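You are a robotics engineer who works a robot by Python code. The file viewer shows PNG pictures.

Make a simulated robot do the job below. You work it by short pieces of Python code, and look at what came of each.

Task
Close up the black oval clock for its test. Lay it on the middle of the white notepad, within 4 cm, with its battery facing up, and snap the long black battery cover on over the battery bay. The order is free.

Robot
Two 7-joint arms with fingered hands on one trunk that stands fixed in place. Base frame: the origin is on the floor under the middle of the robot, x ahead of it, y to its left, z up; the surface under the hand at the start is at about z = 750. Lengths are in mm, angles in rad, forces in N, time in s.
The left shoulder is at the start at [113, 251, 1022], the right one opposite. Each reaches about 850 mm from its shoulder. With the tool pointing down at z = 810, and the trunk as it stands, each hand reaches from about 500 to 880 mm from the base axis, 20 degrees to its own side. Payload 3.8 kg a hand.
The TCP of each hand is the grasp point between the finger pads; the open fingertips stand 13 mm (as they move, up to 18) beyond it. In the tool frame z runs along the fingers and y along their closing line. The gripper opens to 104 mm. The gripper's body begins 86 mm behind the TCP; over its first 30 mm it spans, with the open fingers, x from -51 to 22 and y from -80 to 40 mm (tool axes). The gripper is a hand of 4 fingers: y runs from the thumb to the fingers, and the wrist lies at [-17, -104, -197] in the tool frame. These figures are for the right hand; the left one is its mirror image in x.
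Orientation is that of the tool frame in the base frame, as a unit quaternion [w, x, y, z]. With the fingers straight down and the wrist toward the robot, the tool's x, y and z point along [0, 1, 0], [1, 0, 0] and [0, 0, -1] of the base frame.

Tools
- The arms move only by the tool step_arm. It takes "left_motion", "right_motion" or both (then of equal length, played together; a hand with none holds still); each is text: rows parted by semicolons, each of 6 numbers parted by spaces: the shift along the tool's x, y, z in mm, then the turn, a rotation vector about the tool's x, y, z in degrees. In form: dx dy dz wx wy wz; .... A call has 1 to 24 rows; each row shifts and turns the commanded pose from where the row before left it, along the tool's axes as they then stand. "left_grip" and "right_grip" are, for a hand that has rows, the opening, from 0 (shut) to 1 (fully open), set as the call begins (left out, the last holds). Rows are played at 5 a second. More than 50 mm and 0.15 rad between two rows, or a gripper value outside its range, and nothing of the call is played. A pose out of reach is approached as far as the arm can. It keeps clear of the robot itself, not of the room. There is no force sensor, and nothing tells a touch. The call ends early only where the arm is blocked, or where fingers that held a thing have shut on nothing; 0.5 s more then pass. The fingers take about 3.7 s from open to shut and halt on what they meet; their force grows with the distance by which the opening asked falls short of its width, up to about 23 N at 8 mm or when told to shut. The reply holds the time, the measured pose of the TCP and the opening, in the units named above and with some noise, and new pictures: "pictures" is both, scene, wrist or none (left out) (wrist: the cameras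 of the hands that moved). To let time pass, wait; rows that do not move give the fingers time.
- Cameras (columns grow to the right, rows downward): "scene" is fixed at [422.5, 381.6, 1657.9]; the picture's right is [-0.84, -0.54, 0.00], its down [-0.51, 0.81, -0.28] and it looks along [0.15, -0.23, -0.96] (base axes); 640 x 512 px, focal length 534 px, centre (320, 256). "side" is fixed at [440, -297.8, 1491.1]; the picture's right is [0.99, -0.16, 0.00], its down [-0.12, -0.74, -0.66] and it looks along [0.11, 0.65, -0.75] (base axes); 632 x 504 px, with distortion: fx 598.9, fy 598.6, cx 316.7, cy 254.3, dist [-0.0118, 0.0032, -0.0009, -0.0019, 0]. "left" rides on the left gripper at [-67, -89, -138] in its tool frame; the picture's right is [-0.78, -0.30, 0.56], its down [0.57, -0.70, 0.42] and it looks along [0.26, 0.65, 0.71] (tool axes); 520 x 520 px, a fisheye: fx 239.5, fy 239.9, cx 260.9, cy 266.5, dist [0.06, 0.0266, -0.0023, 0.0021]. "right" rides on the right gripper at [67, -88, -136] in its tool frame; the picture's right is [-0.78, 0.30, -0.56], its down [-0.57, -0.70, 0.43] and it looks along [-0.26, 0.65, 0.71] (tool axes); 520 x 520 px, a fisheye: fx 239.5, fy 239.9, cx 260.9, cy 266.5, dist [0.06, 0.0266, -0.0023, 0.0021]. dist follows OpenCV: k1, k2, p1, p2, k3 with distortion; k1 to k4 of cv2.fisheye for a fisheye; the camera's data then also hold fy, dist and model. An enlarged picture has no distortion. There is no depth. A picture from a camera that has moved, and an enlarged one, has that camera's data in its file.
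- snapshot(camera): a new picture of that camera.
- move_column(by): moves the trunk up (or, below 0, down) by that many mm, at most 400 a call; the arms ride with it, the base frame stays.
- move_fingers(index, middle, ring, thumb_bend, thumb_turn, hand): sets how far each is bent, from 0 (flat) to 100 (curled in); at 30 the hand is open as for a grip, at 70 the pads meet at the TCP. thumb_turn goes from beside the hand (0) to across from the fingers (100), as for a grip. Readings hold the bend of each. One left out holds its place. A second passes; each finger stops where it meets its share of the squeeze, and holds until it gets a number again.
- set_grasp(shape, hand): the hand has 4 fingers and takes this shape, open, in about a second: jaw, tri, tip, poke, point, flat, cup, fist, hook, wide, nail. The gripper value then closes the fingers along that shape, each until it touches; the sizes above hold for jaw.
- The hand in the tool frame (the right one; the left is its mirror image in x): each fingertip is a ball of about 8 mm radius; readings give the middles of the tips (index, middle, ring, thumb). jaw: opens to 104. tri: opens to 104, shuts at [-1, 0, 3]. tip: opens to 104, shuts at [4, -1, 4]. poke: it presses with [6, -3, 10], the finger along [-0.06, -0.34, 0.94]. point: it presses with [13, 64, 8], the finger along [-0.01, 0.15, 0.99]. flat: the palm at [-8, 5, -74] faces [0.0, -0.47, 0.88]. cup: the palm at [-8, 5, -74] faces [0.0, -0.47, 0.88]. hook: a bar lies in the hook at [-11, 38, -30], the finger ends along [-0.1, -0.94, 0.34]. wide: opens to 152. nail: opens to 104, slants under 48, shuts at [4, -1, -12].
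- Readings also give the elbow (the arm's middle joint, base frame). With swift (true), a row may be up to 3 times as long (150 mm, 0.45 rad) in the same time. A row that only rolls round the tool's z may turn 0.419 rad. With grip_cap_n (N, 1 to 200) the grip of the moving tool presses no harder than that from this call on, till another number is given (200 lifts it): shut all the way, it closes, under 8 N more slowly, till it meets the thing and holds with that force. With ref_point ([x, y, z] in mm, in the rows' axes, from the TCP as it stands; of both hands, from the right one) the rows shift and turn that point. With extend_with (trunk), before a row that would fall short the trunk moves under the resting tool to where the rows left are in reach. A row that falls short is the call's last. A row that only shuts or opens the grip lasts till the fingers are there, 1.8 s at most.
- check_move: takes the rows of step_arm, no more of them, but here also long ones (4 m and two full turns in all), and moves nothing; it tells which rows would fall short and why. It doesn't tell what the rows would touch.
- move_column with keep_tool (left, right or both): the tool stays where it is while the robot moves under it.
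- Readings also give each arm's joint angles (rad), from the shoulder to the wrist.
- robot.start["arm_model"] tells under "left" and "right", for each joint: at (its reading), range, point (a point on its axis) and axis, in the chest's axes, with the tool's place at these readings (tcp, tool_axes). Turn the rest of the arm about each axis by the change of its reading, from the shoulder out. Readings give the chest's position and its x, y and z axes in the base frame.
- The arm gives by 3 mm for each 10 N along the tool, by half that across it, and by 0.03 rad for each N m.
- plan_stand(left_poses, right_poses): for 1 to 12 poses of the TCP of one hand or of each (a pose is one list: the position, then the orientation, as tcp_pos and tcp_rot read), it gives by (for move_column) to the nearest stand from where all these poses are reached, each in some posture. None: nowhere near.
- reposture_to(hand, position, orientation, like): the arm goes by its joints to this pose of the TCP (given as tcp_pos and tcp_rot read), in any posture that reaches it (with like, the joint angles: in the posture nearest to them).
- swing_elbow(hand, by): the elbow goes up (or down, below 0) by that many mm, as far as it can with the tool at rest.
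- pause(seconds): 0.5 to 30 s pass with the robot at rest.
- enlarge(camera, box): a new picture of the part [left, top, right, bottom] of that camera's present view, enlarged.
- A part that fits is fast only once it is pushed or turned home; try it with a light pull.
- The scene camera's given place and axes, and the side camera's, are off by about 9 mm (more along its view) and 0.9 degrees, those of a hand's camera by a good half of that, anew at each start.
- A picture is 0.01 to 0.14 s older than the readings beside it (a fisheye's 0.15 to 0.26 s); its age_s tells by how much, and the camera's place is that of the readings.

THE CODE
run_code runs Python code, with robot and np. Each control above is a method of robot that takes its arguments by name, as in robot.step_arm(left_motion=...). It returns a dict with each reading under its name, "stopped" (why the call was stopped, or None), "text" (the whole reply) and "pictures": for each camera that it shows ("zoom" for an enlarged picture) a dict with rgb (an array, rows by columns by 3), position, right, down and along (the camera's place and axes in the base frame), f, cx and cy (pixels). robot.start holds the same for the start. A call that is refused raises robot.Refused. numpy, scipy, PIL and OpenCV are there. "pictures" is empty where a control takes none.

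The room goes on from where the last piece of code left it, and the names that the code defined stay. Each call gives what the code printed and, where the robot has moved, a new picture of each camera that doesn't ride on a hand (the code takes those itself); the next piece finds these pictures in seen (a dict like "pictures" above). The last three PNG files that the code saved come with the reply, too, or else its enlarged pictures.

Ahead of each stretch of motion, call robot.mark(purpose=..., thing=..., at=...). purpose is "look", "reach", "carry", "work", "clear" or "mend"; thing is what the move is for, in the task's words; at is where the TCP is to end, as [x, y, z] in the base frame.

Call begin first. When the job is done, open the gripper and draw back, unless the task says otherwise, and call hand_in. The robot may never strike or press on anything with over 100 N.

Request:
begin()

```text
The code runs in /workdir/runs/start0.
time_s: 0.0
left_tcp_pos: [403.0, 466.5, 952.8]
left_tcp_rot: [0.0, 0.707, 0.707, -0.001]
left_finger_gap: 103.8
left_shape: jaw
left_bend: [30.0, 30.0, 30.0, 30.0, 98.0]
left_fingertips: [[-11.5, 58.4, 2.5], [10.5, 59.9, 3.5], [35.3, 60.1, -0.5], [0.5, -59.5, 1.1]]
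left_joint angles: [0.204, 1.164, 0.897, 2.25, 1.422, -1.883, 0.361]
left_elbow: [130.2, 555.9, 914.7]
right_tcp_pos: [598.1, 31.4, 956.9]
right_tcp_rot: [0.0, 0.707, 0.707, -0.001]
right_finger_gap: 103.6
right_shape: jaw
right_bend: [30.0, 30.0, 30.0, 30.0, 98.0]
right_fingertips: [[12.3, 59.8, 3.7], [-10.9, 60.6, 4.4], [-35.2, 59.1, -0.5], [-0.3, -59.6, 1.0]]
right_joint angles: [1.676, 0.012, -0.962, 1.585, 0.686, -1.986, 1.112]
right_elbow: [435.6, -230.4, 990.6]
trunk travel left (down, up): [-177.0, 579.0]
chest position: [97.2, 1.8, 1025.9]
chest axes: [[0.9675, -0.0006, -0.2527], [0.0002, 1.0, -0.0016], [0.2527, 0.0015, 0.9675]]
at 0 s; pictures: scene, side
```

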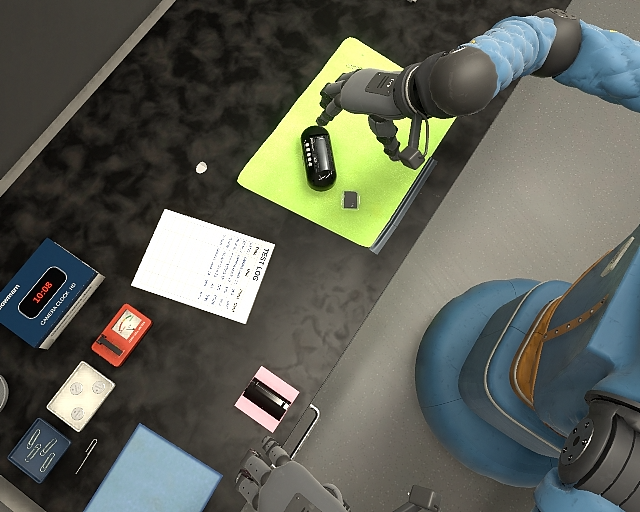

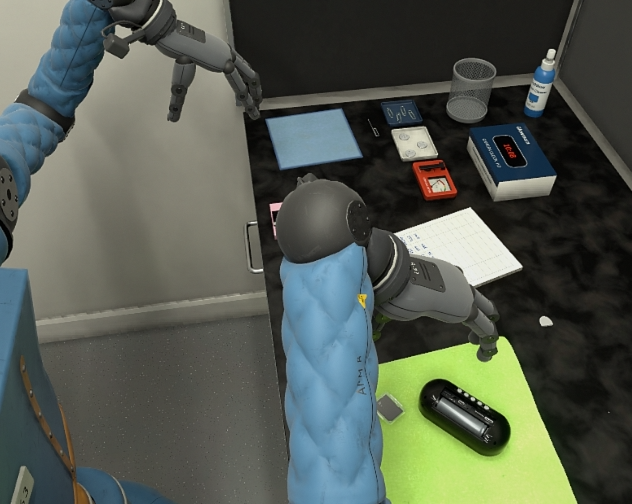

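```python
from PIL import Image
import json
print({k:(v if k not in('pictures','text') else '') for k,v in robot.start.items()})
def zoom(cam,box,name):
    r=robot.enlarge(camera=cam,box=box)
    p=r['pictures']['zoom']
    Image.fromarray(p['rgb']).save(name)
    print({k:v for k,v in p.items() if k!='rgb'},p['rgb'].shape)
    return p
z1=zoom('scene',[270,110,370,210],'a.png')
z2=zoom('scene',[220,350,320,450],'b.png')
z3=zoom('side',[405,360,525,470],'c.png')
```

```text
{'stopped': None, 'text': '', 'time_s': 0.0, 'left_tcp_pos': [403.0, 466.5, 952.8], 'left_tcp_rot': [0.0, 0.707, 0.707, -0.001], 'left_finger_gap': 103.8, 'left_shape': 'jaw', 'left_bend': [30.0, 30.0, 30.0, 30.0, 98.0], 'left_fingertips': [[-11.5, 58.4, 2.5], [10.5, 59.9, 3.5], [35.3, 60.1, -0.5], [0.5, -59.5, 1.1]], 'left_joint angles': [0.204, 1.164, 0.897, 2.25, 1.422, -1.883, 0.361], 'left_elbow': [130.2, 555.9, 914.7], 'right_tcp_pos': [598.1, 31.4, 956.9], 'right_tcp_rot': [0.0, 0.707, 0.707, -0.001], 'right_finger_gap': 103.6, 'right_shape': 'jaw', 'right_bend': [30.0, 30.0, 30.0, 30.0, 98.0], 'right_fingertips': [[12.3, 59.8, 3.7], [-10.9, 60.6, 4.4], [-35.2, 59.1, -0.5], [-0.3, -59.6, 1.0]], 'right_joint angles': [1.676, 0.012, -0.962, 1.585, 0.686, -1.986, 1.112], 'right_elbow': [435.6, -230.4, 990.6], 'trunk travel left (down, up)': [-177.0, 579.0], 'chest position': [97.2, 1.8, 1025.9], 'chest axes': [[0.9675, -0.0006, -0.2527], [0.0002, 1.0, -0.0016], [0.2527, 0.0015, 0.9675]], 'pictures': '', 'arm_model': {'left': {'at': [0.20368, 1.16466, 0.89745, 2.25008, 1.42192, -1.88373, 0.36128], 'range': [[-1.15192, 2.96706], [-0.40143, 2.56563], [-2.56563, 2.56563], [0.03491, 2.51327], [-2.86234, 2.86234], [-2.00713, 2.00713], [-3.00197, 3.00197]], 'point': [[15.5, 179.9, 0.5], [15.5, 249.0, 0.6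], [23.3, 337.9, -36.7], [55.3, 554.5, -99.0], [95.1, 549.1, -7.7], [157.5, 480.7, 172.2], [200.8, 480.8, 138.2]], 'axis': [[0.0004, -1.0, -0.0016], [0.9785, 0.0001, 0.2062], [-0.0811, -0.9193, 0.385], [0.8832, -0.2453, -0.3997], [-0.3084, 0.3383, -0.8891], [-0.2185, -0.9348, -0.2799], [-0.7859, -0.0015, 0.6183]], 'slides': [False, False, False, False, False, False, False], 'tcp': [308.7, 464.3, 8.9], 'tool_axes': [[-0.0001, 1.0, 0.0023], [0.9668, -0.0005, 0.2556], [0.2556, 0.0022, -0.9668]]}, 'right': {'at': [1.67534, 0.01204, -0.96203, 1.58563, 0.68539, -1.98601, 1.11247], 'range': [[-1.15192, 2.96706], [-0.40143, 2.56563], [-2.56563, 2.56563], [0.03491, 2.51327], [-2.86234, 2.86234], [-2.00713, 2.00713], [-3.00197, 3.00197]], 'point': [[15.7, -183.3, -0.1], [15.7, -252.3, -0.2], [111.8, -253.5, 10.3], [334.6, -231.9, 51.6], [357.6, -153.8, 109.3], [344.0, 12.0, 224.4], [387.2, 12.1, 190.4]], 'axis': [[0.0004, -1.0, -0.0016], [0.1084, 0.0016, -0.9941], [0.994, -0.0118, 0.1084], [-0.0955, -0.5731, 0.8139], [-0.0673, 0.8195, 0.5692], [0.5546, -0.4435, 0.7041], [0.786, 0.0016, -0.6182]], 'slides': [False, False, False, False, False, False, False], 'tcp': [495.2, 29.2, 61.2], 'tool_axes': [[-0.0006, 1.0, 0.0019], [0.9667, 0.0, 0.2557], [0.2557, 0.002, -0.9667]]}}}
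{'position': array([ 422.5,  381.6, 1657.9]), 'right': array([-0.8447, -0.5353,  0.    ]), 'down': array([-0.5142,  0.8114, -0.278 ]), 'along': array([ 0.1488, -0.2349, -0.9606]), 'f': 2736.4, 'cx': 320.0, 'cy': 747.5, 'age_s': 0.101} (512, 640, 3)
{'position': array([ 422.5,  381.6, 1657.9]), 'right': array([-0.8447, -0.5353,  0.    ]), 'down': array([-0.5142,  0.8114, -0.278 ]), 'along': array([ 0.1488, -0.2349, -0.9606]), 'f': 2736.4, 'cx': 576.0, 'cy': -481.3, 'age_s': 0.101} (512, 640, 3)
{'position': array([ 440. , -297.8, 1491.1]), 'right': array([ 0.9868, -0.1616,  0.    ]), 'down': array([-0.1216, -0.7423, -0.659 ]), 'along': array([ 0.1065,  0.6503, -0.7522]), 'f': 2719.9, 'cx': -360.9, 'cy': -481.1, 'age_s': 0.086} (504, 632, 3)
at 0 s; pictures: a.png, b.png, c.png
```

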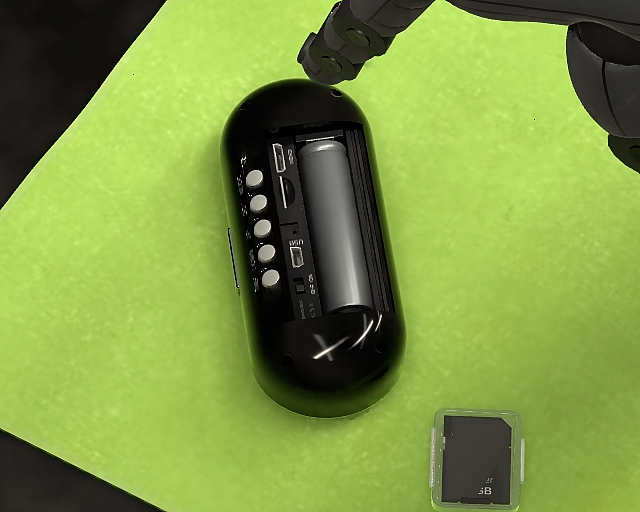

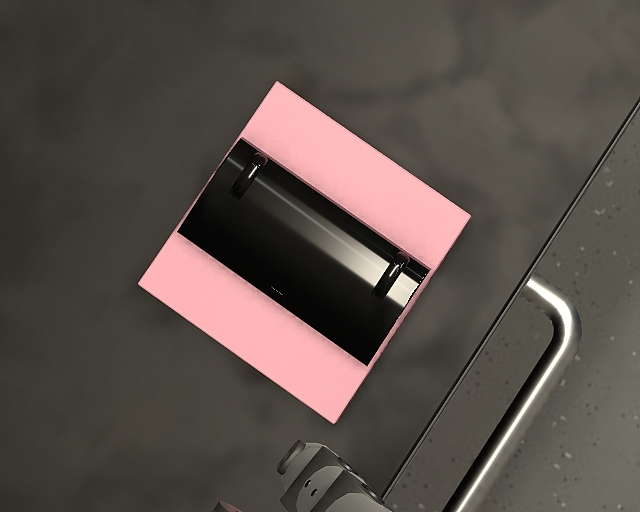

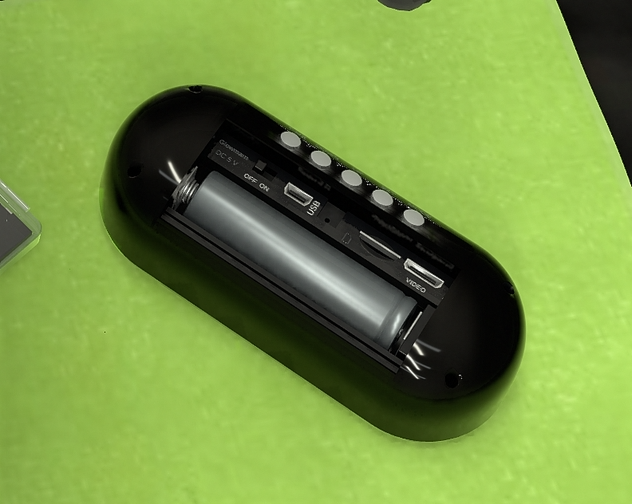

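```python
z4=zoom('scene',[238,370,298,430],'a.png')
r=robot.snapshot(camera='left');pl=r['pictures']['left'];Image.fromarray(pl['rgb']).resize((1040,1040),Image.LANCZOS).save('b.png')
r=robot.snapshot(camera='right');pr=r['pictures']['right'];Image.fromarray(pr['rgb']).resize((1040,1040),Image.LANCZOS).save('c.png')
print({k:v for k,v in pl.items() if k!='rgb'})
print({k:v for k,v in pr.items() if k!='rgb'})
print({k:v for k,v in robot.start['pictures']['side'].items() if k!='rgb'})
```

```text
{'position': array([ 422.5,  381.6, 1657.9]), 'right': array([-0.8447, -0.5353,  0.    ]), 'down': array([-0.5142,  0.8114, -0.278 ]), 'along': array([ 0.1488, -0.2349, -0.9606]), 'f': 4560.7, 'cx': 763.7, 'cy': -972.8, 'age_s': 0.101} (512, 640, 3)
{'position': array([ 313.8,  400.2, 1090.7]), 'right': array([-0.2961, -0.776 , -0.5569]), 'down': array([-0.7018,  0.5723, -0.4242]), 'along': array([ 0.6478,  0.2652, -0.7141]), 'f': 239.5, 'cx': 260.9, 'cy': 266.5, 'fy': 239.9, 'dist': array([ 0.06  ,  0.0266, -0.0023,  0.0021]), 'model': 'fisheye', 'age_s': 0.215}
{'position': array([ 508.4,   99.4, 1092.1]), 'right': array([ 0.2972, -0.7747,  0.558 ]), 'down': array([-0.7008, -0.574 , -0.4236]), 'along': array([ 0.6485, -0.2652, -0.7135]), 'f': 239.5, 'cx': 260.9, 'cy': 266.5, 'fy': 239.9, 'dist': array([ 0.06  ,  0.0266, -0.0023,  0.0021]), 'model': 'fisheye', 'age_s': 0.16}
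{'position': array([ 440. , -297.8, 1491.1]), 'right': array([ 0.9868, -0.1616,  0.    ]), 'down': array([-0.1216, -0.7423, -0.659 ]), 'along': array([ 0.1065,  0.6503, -0.7522]), 'f': 598.9, 'cx': 316.7, 'cy': 254.3, 'fy': 598.6, 'dist': array([-0.0118,  0.0032, -0.0009, -0.0019,  0.    ]), 'model': 'radial', 'age_s': 0.086}
at 0 s; pictures: a.png, b.png, c.png
```

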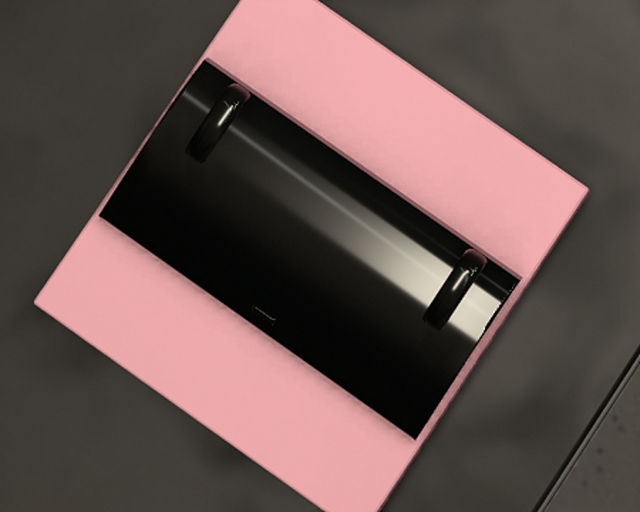

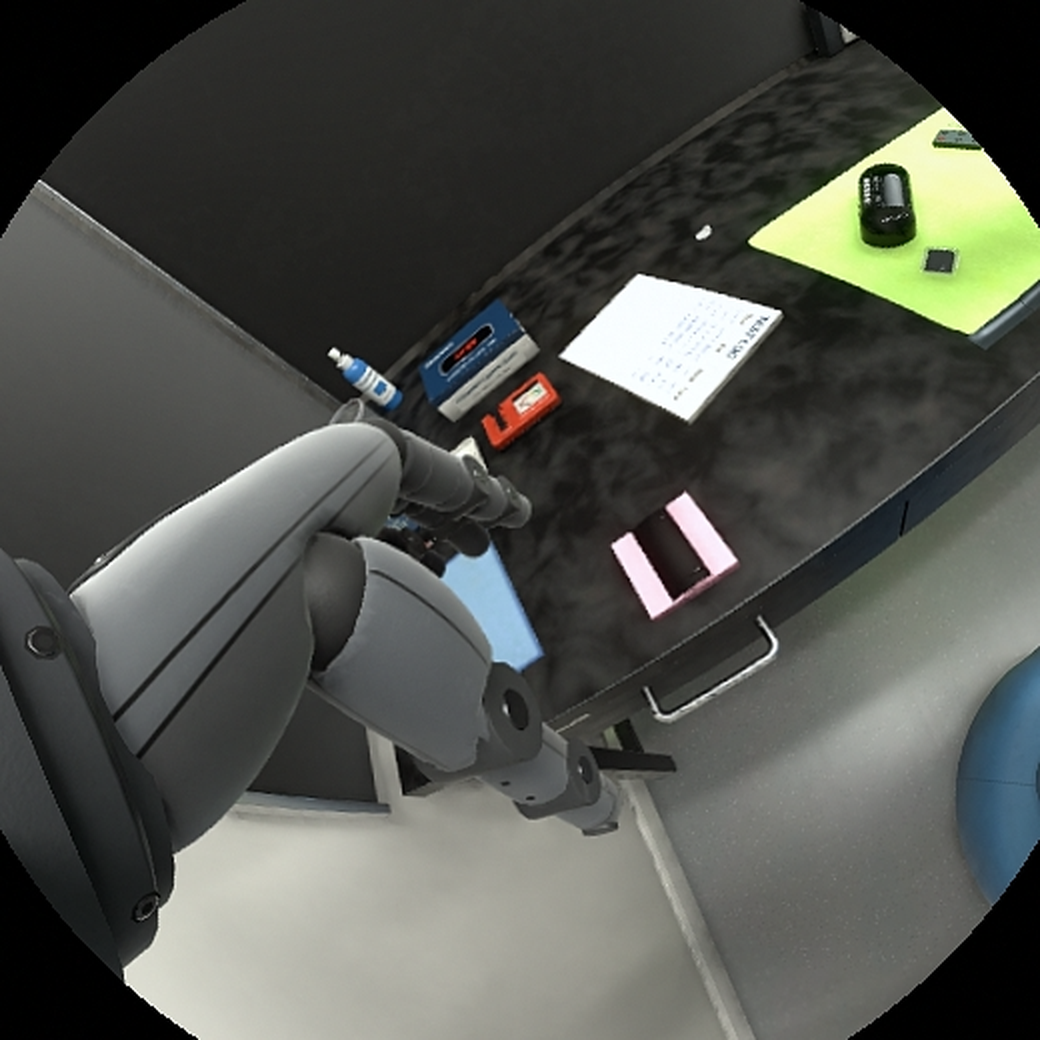

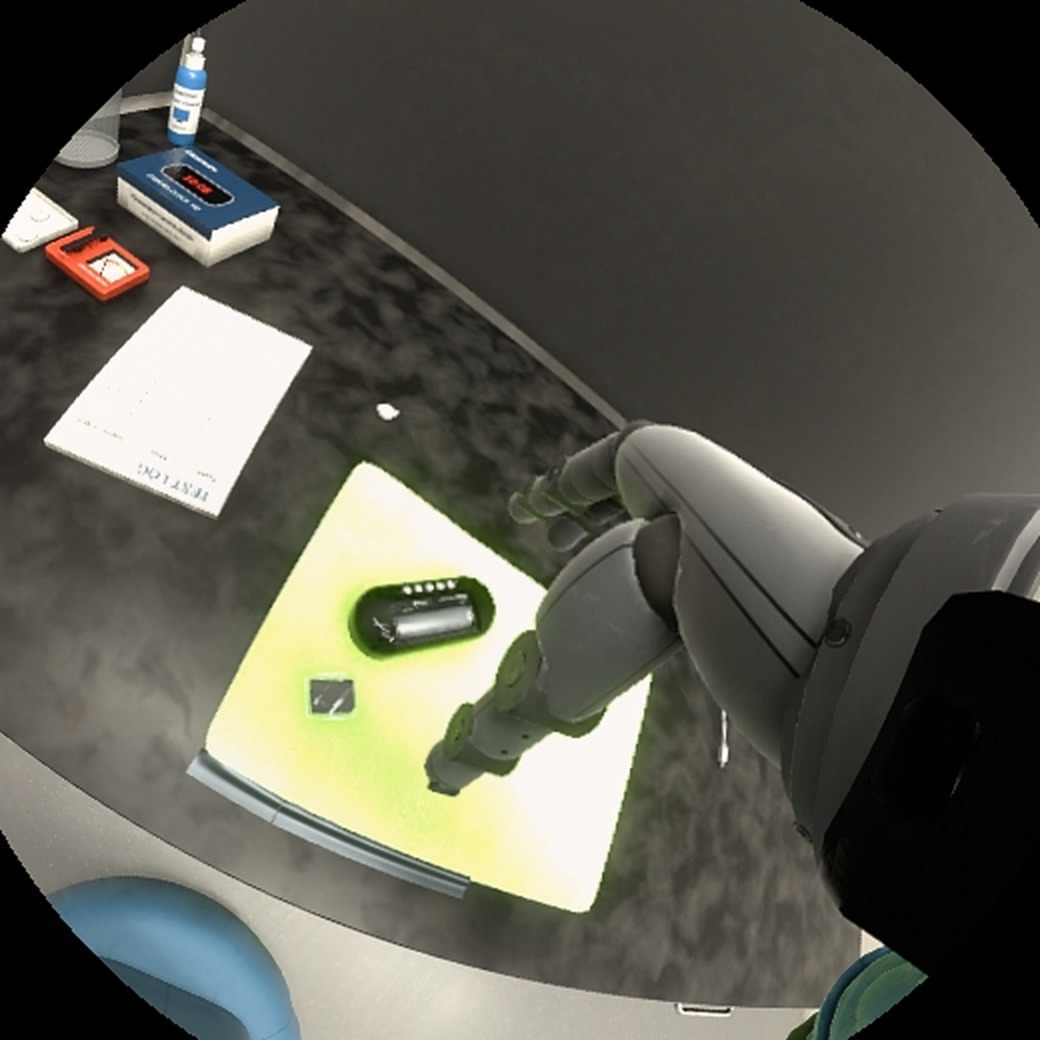

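```python
z5=zoom('left',[297,238,377,318],'a.png')
z6=zoom('right',[166,262,256,352],'b.png')
z7=zoom('left',[414,72,474,132],'c.png')
```

```text
{'position': array([ 313.8,  400.2, 1090.7]), 'right': array([-0.2961, -0.776 , -0.5569]), 'down': array([-0.7018,  0.5723, -0.4242]), 'along': array([ 0.6478,  0.2652, -0.7141]), 'f': 1394.9, 'cx': -212.0, 'cy': 186.8, 'age_s': 0.215} (520, 520, 3)
{'position': array([ 508.4,   99.4, 1092.1]), 'right': array([ 0.2972, -0.7747,  0.558 ]), 'down': array([-0.7008, -0.574 , -0.4236]), 'along': array([ 0.6485, -0.2652, -0.7135]), 'f': 1273.4, 'cx': 546.0, 'cy': 26.6, 'age_s': 0.16} (520, 520, 3)
{'position': array([ 313.8,  400.2, 1090.7]), 'right': array([-0.2961, -0.776 , -0.5569]), 'down': array([-0.7018,  0.5723, -0.4242]), 'along': array([ 0.6478,  0.2652, -0.7141]), 'f': 845.1, 'cx': -667.1, 'cy': 1093.0, 'age_s': 0.215} (520, 520, 3)
at 0 s; pictures: a.png, b.png, c.png
```

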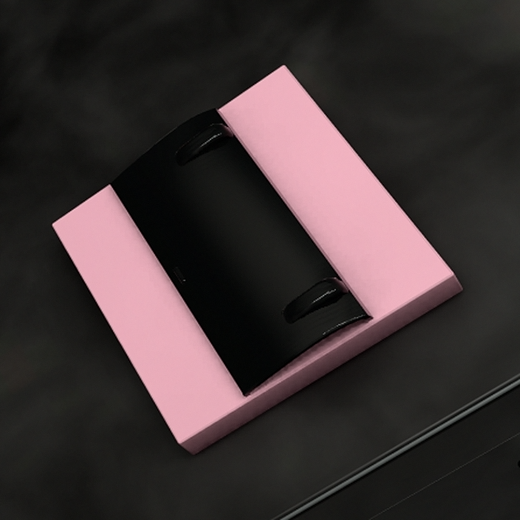

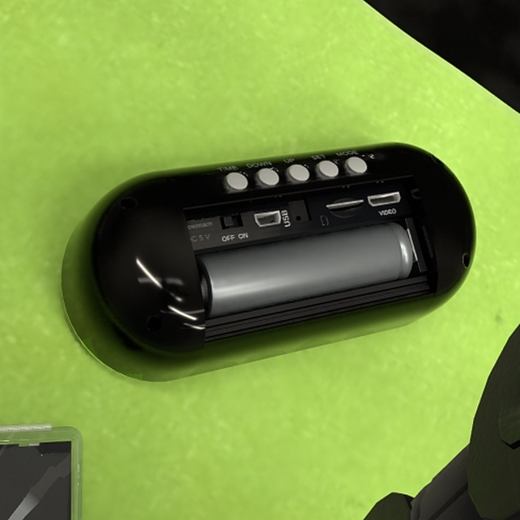

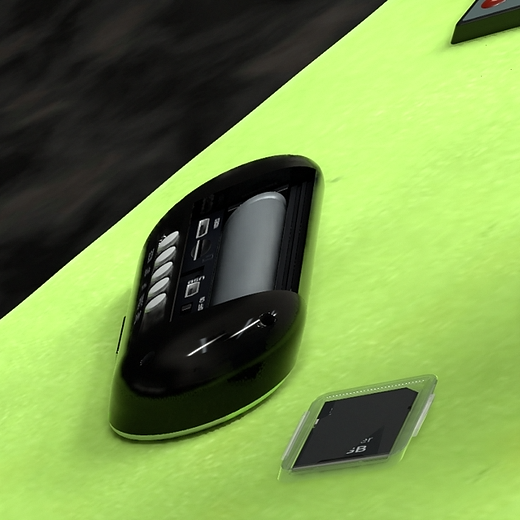

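```python
import cv2
from scipy.spatial.transform import Rotation as Rot
def gam(rgb,g=0.5,s=2):
    im=(255*(rgb/255.)**g).astype(np.uint8)
    return cv2.resize(im,None,fx=s,fy=s,interpolation=cv2.INTER_CUBIC)
def zoom(cam,box,name=None,g=0.5,s=2):
    r=robot.enlarge(camera=cam,box=[int(b) for b in box])
    p=r['pictures']['zoom']; p['cam']=cam
    if name: Image.fromarray(gam(p['rgb'],g,s)).save(name)
    return p
Z={}
Z['sc_clock']=zoom('scene',[280,120,360,196],'a.png')
Z['sd_clock']=zoom('side',[412,370,518,462],'b.png')
Z['r_clock']=zoom('right',[170,268,252,346],'c.png')
```

```text
at 0 s; pictures: a.png, b.png, c.png
```

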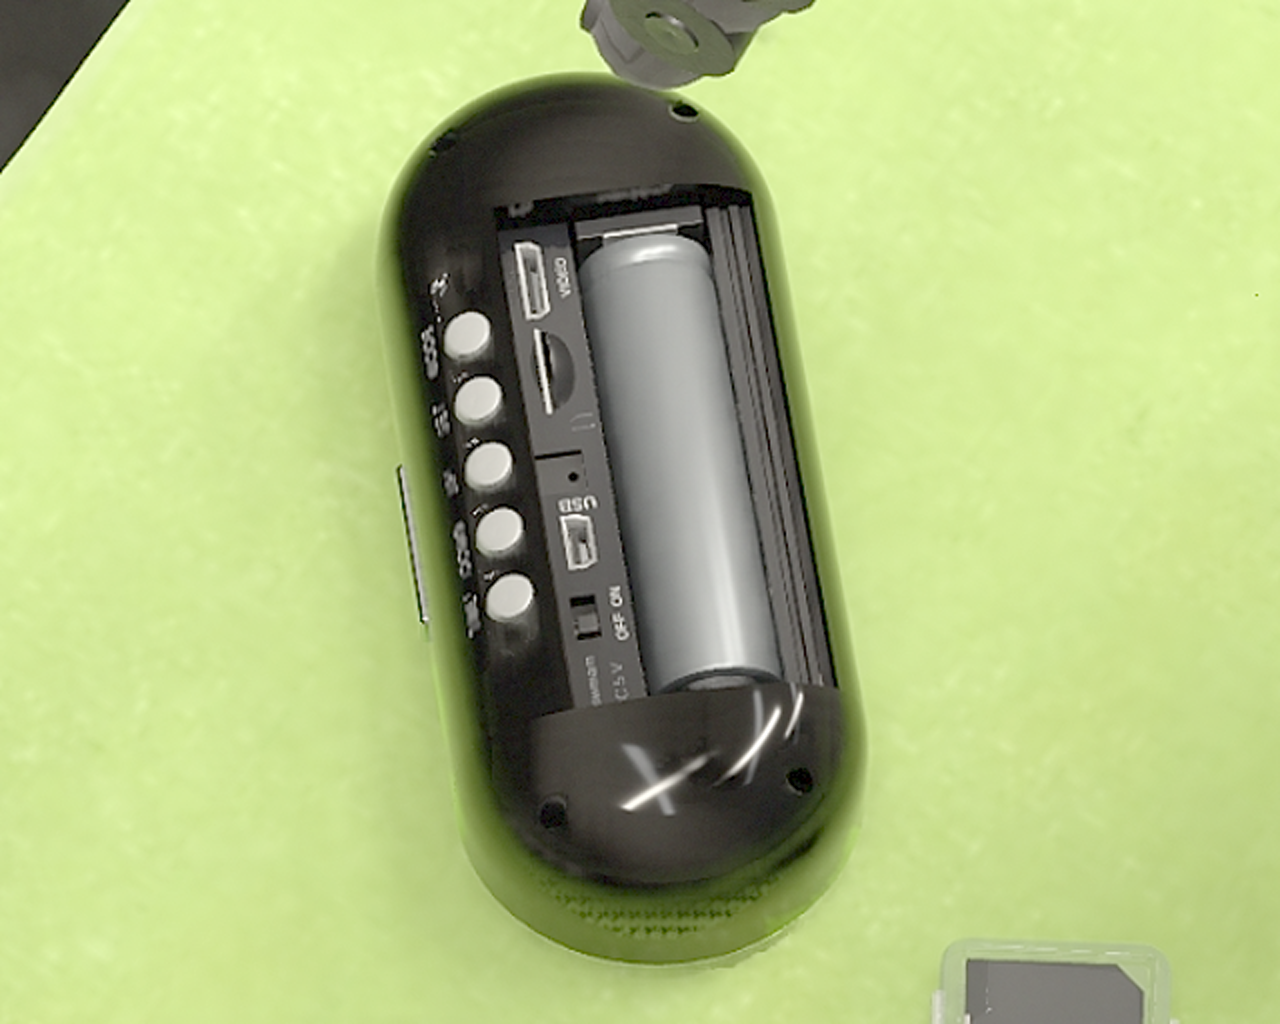

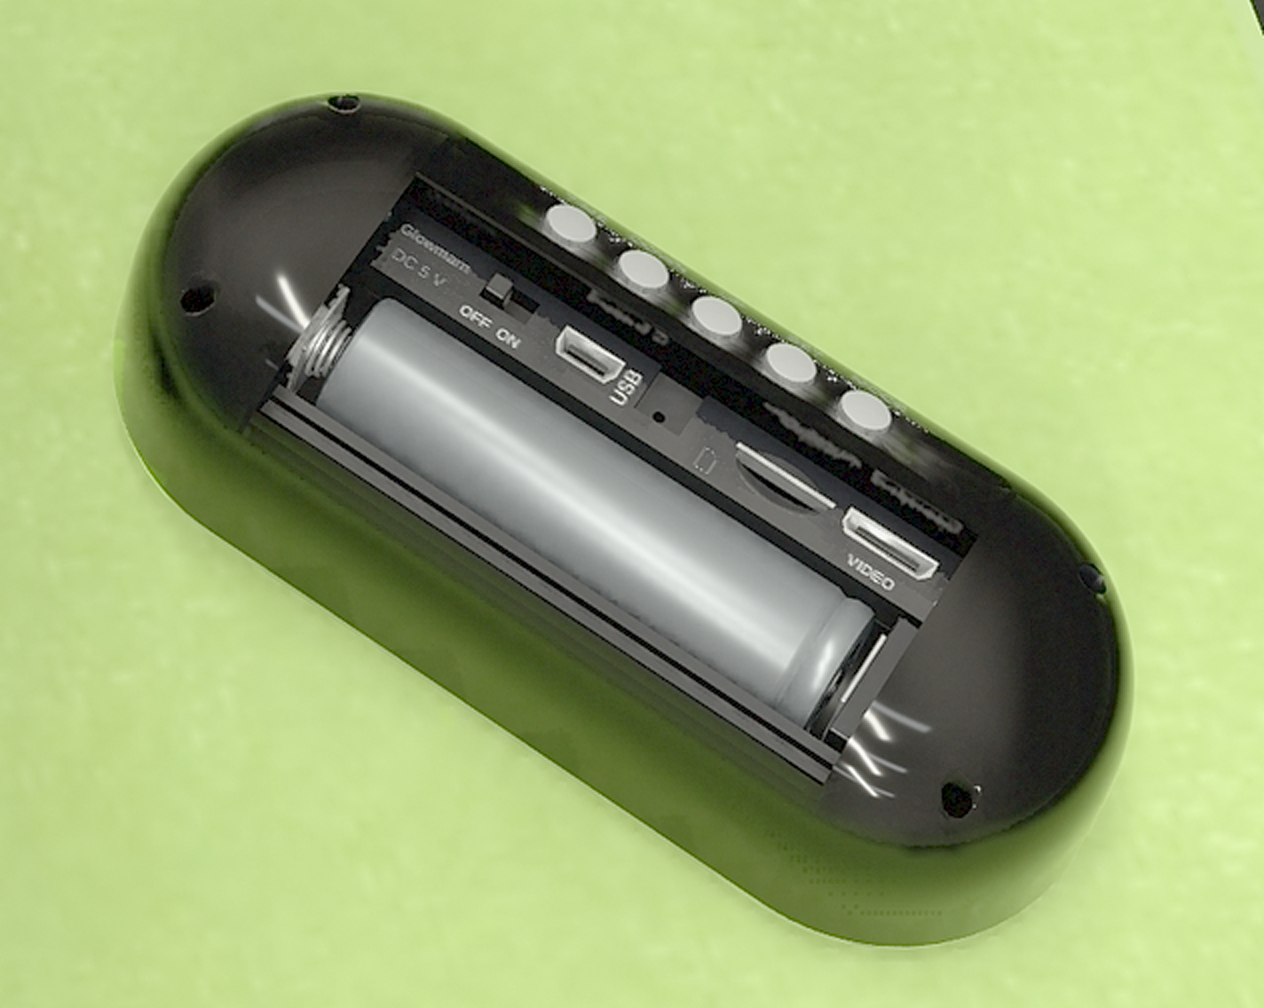

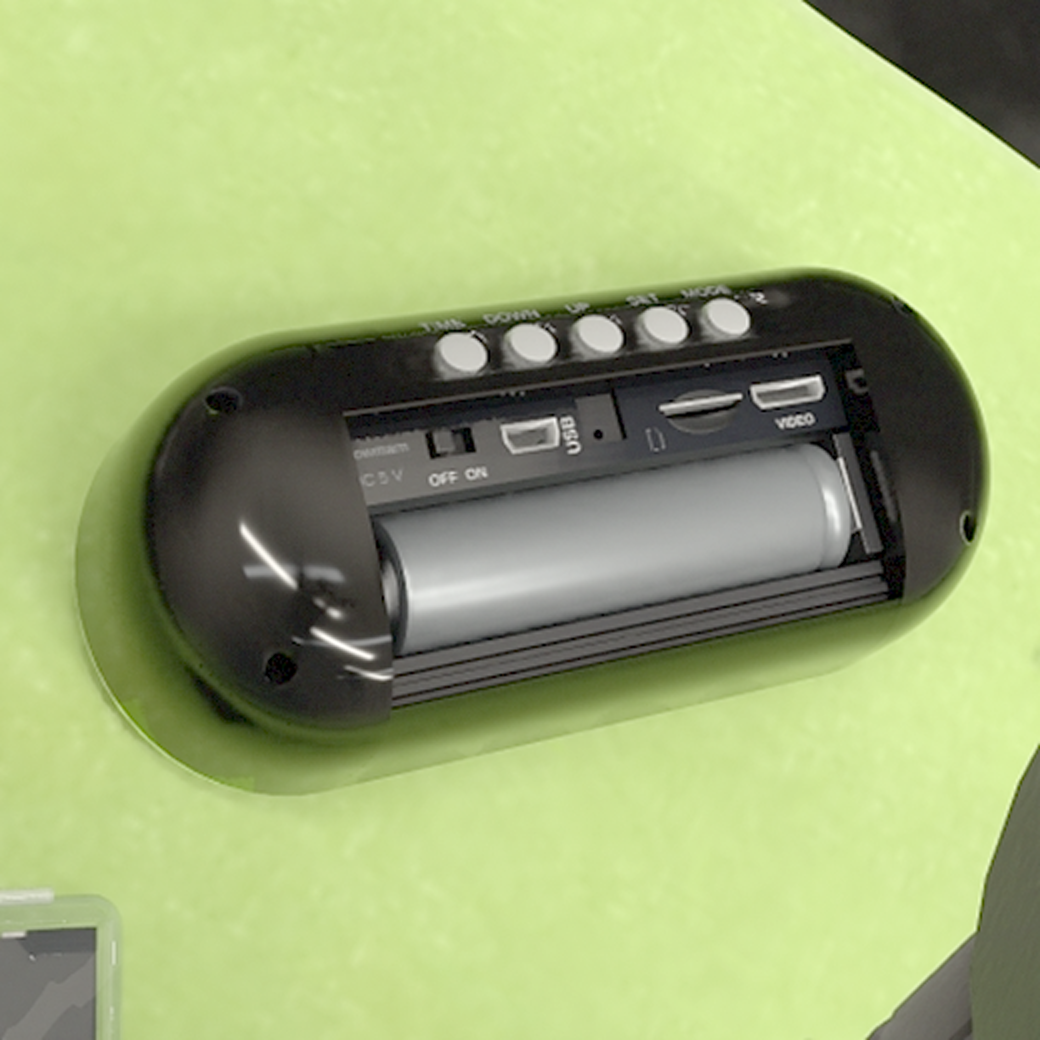

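```python
Z['l_clock']=zoom('left',[420,78,468,126],'a.png')
Z['l_cover']=zoom('left',[303,243,373,313],'b.png',g=0.45)
Z['sc_cover']=zoom('scene',[228,362,306,436],'c.png',g=0.45)
```

```text
at 0 s; pictures: a.png, b.png, c.png
```

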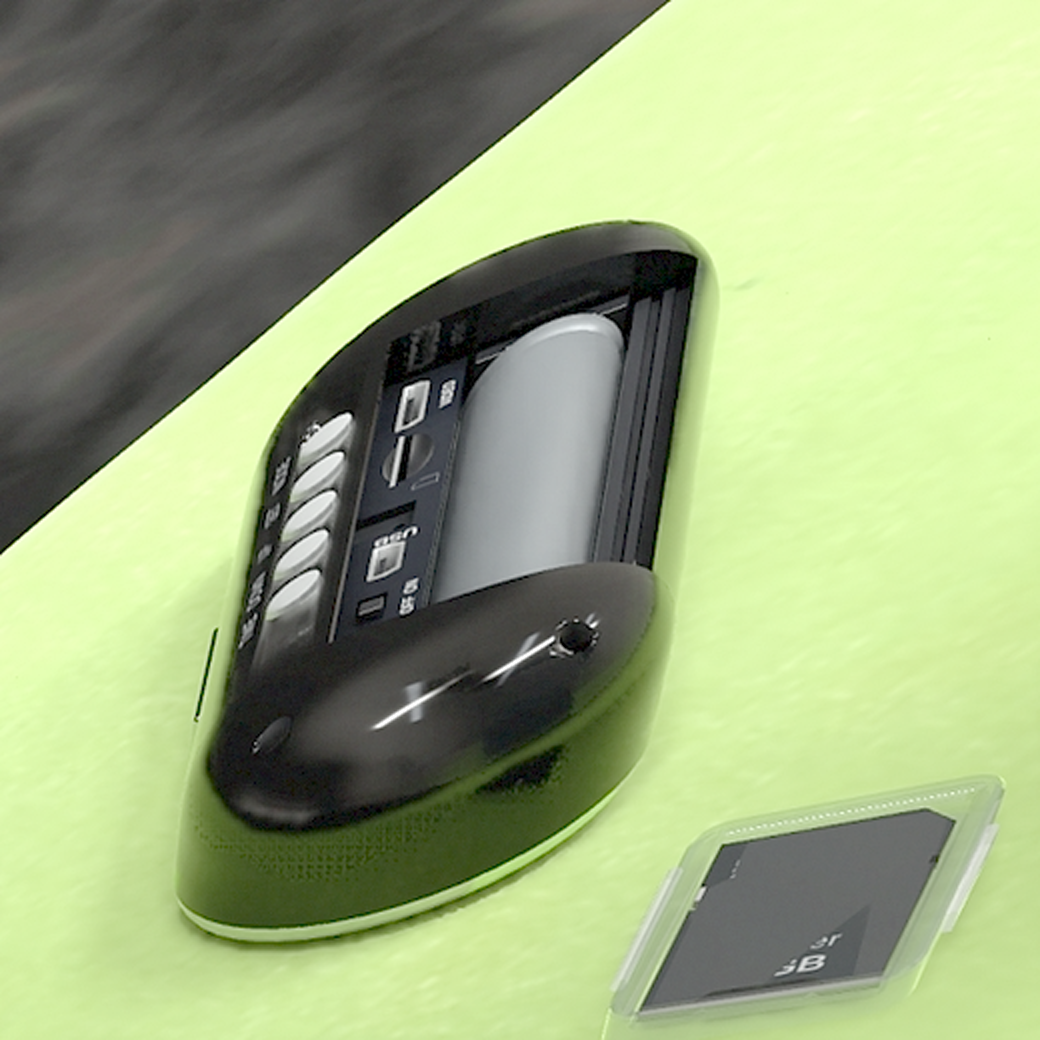

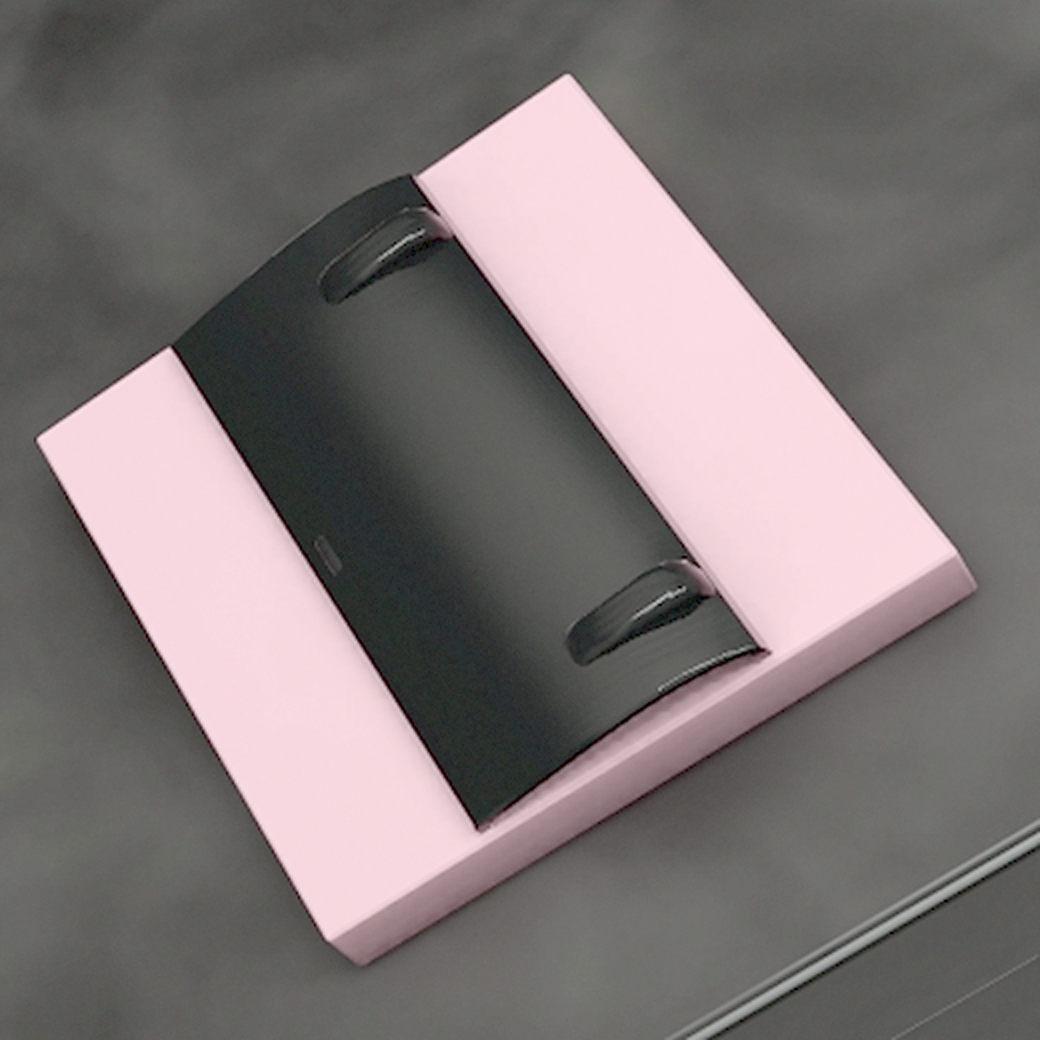

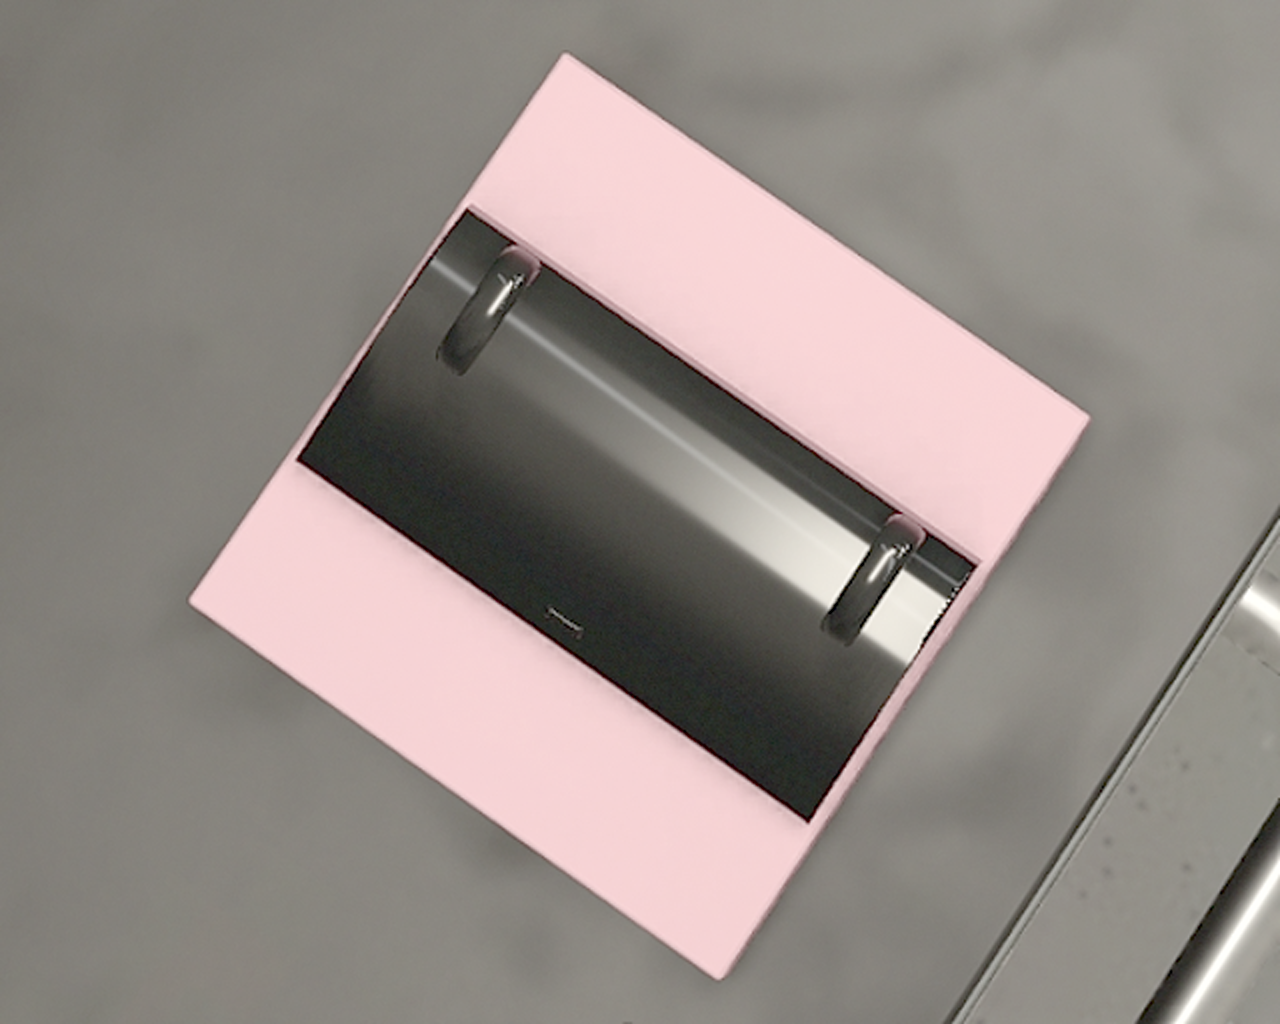

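```python
Z['l_pad']=zoom('left',[274,118,398,228],'a.png',g=1)
Z['r_pad']=zoom('right',[16,130,166,272],'b.png',g=1)
Z['sc_pad']=zoom('scene',[122,198,286,332],'c.png',g=1)
```

```text
at 0 s; pictures: a.png, b.png, c.png
```

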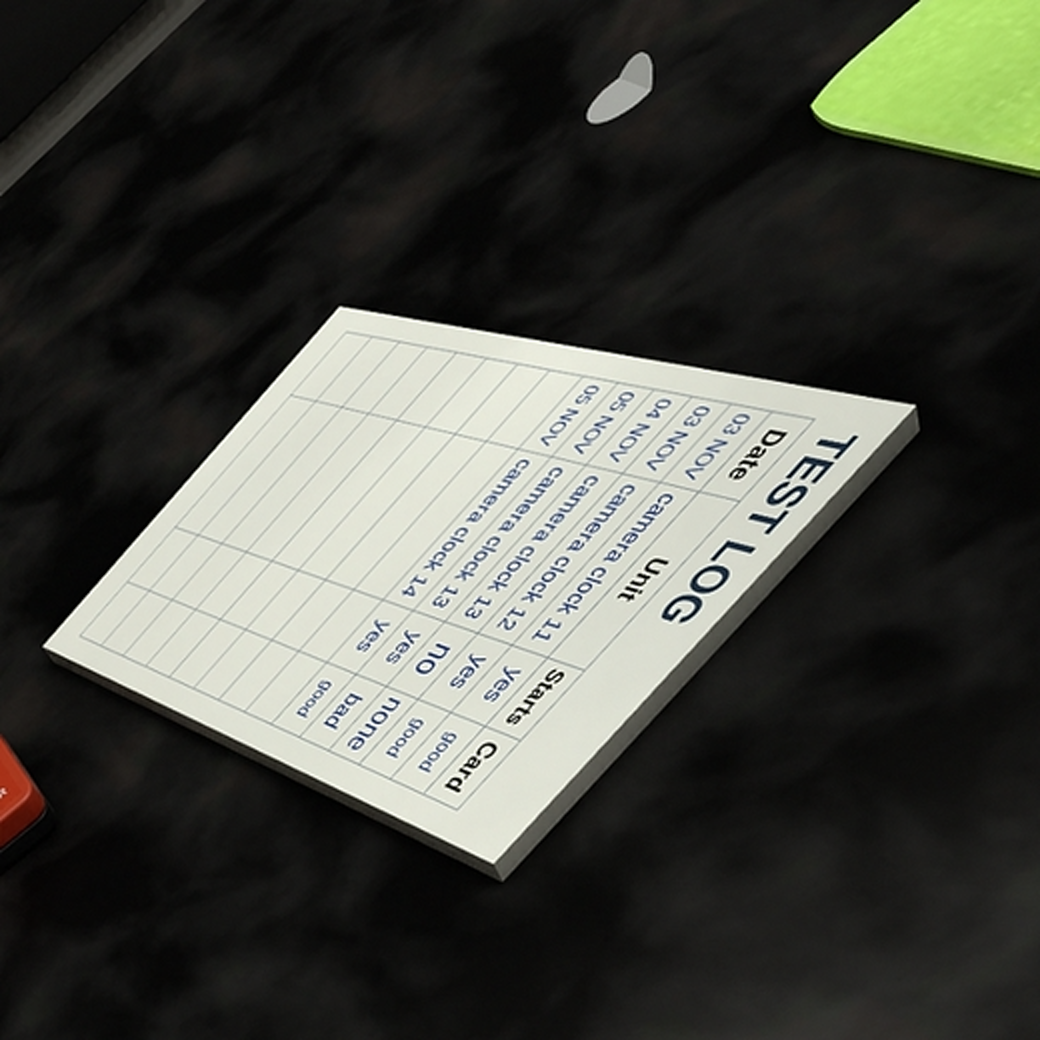

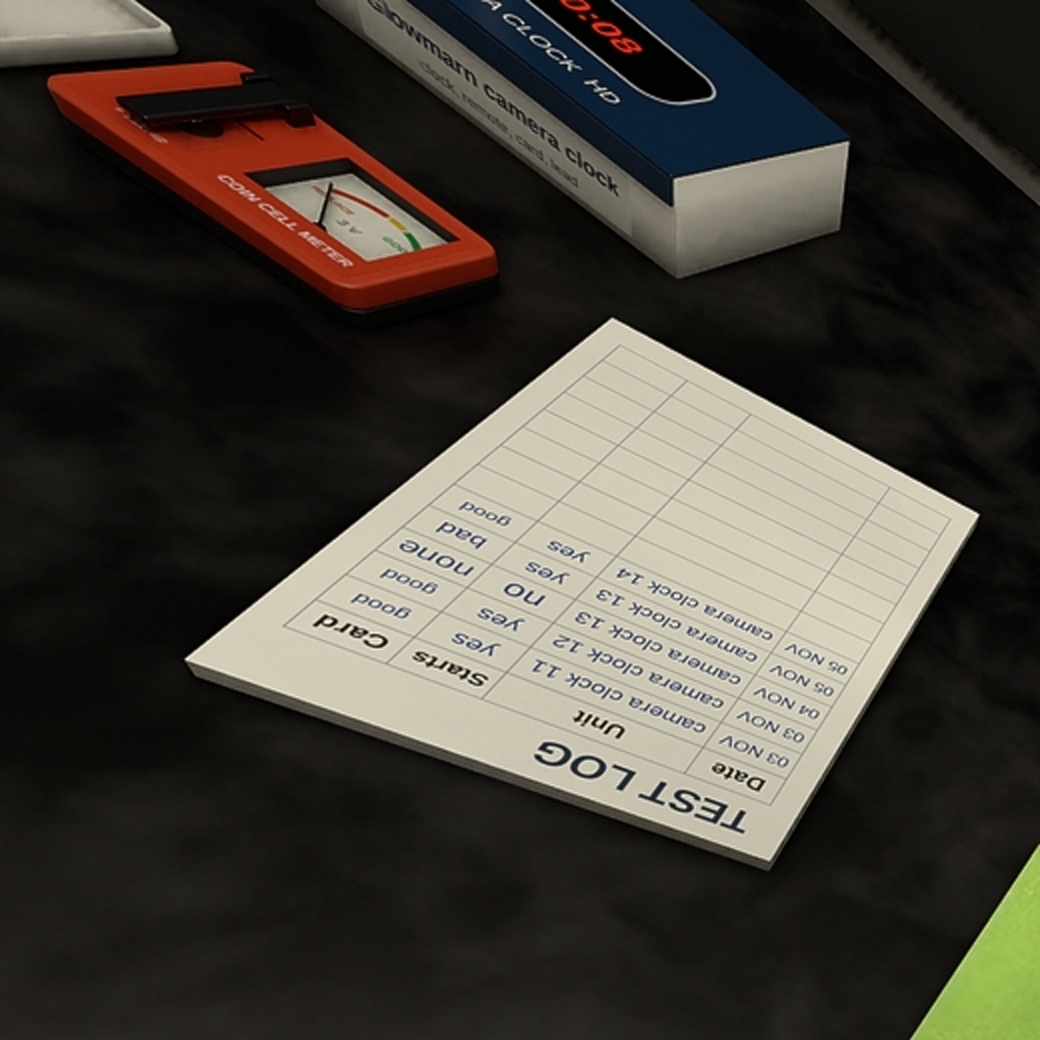

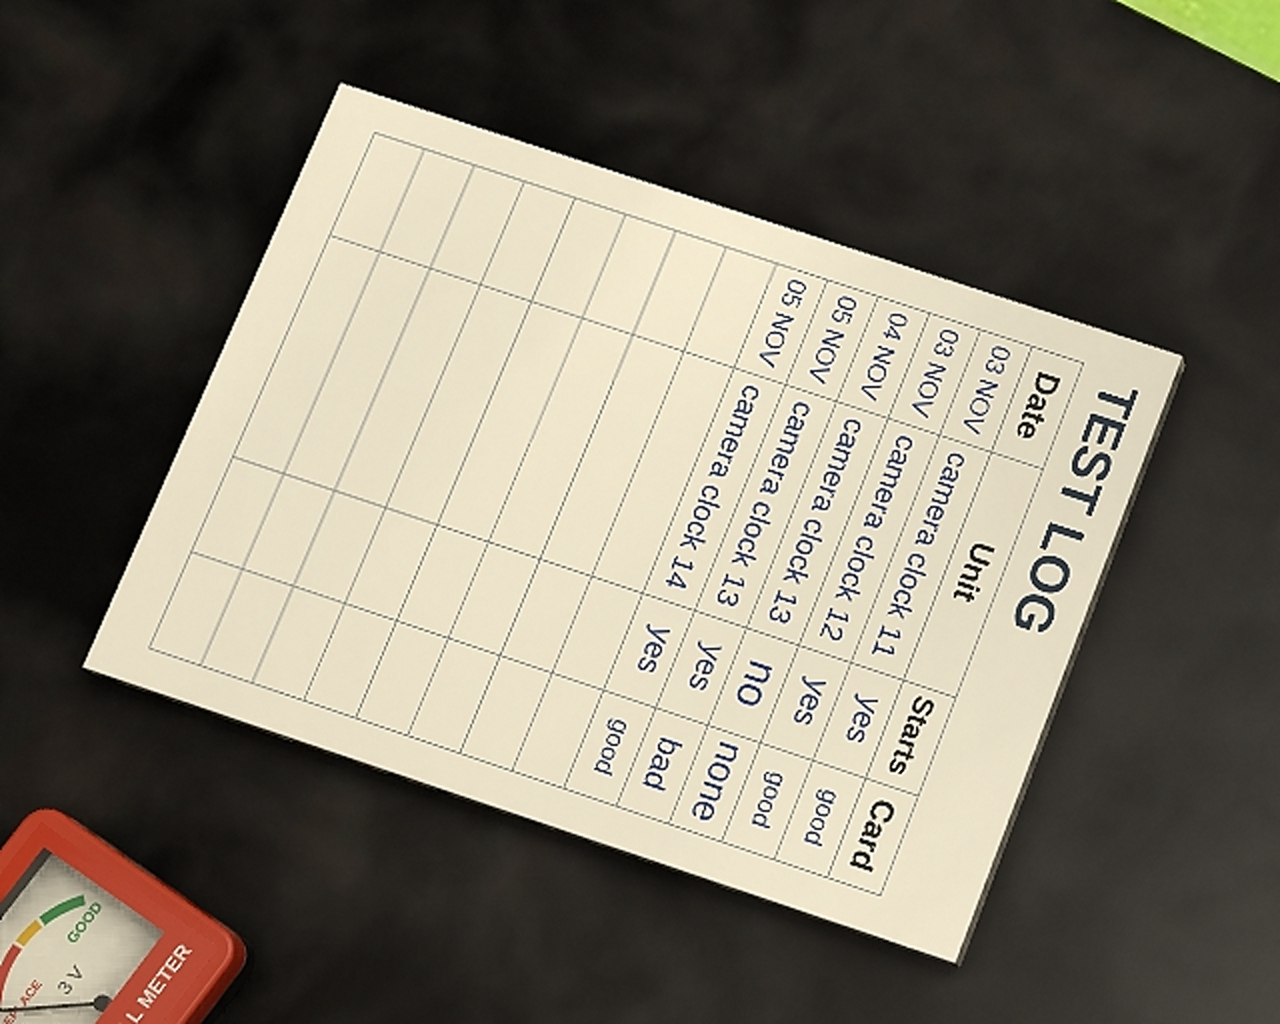

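```python
Z['sd_pad']=zoom('side',[385,185,545,315],'a.png',g=1)
Z['sd_pink']=zoom('side',[245,185,325,255],'b.png',g=0.7)
Z['sd_lhand']=zoom('side',[130,5,280,135],'c.png',g=0.7)
```

```text
at 0 s; pictures: a.png, b.png, c.png
```

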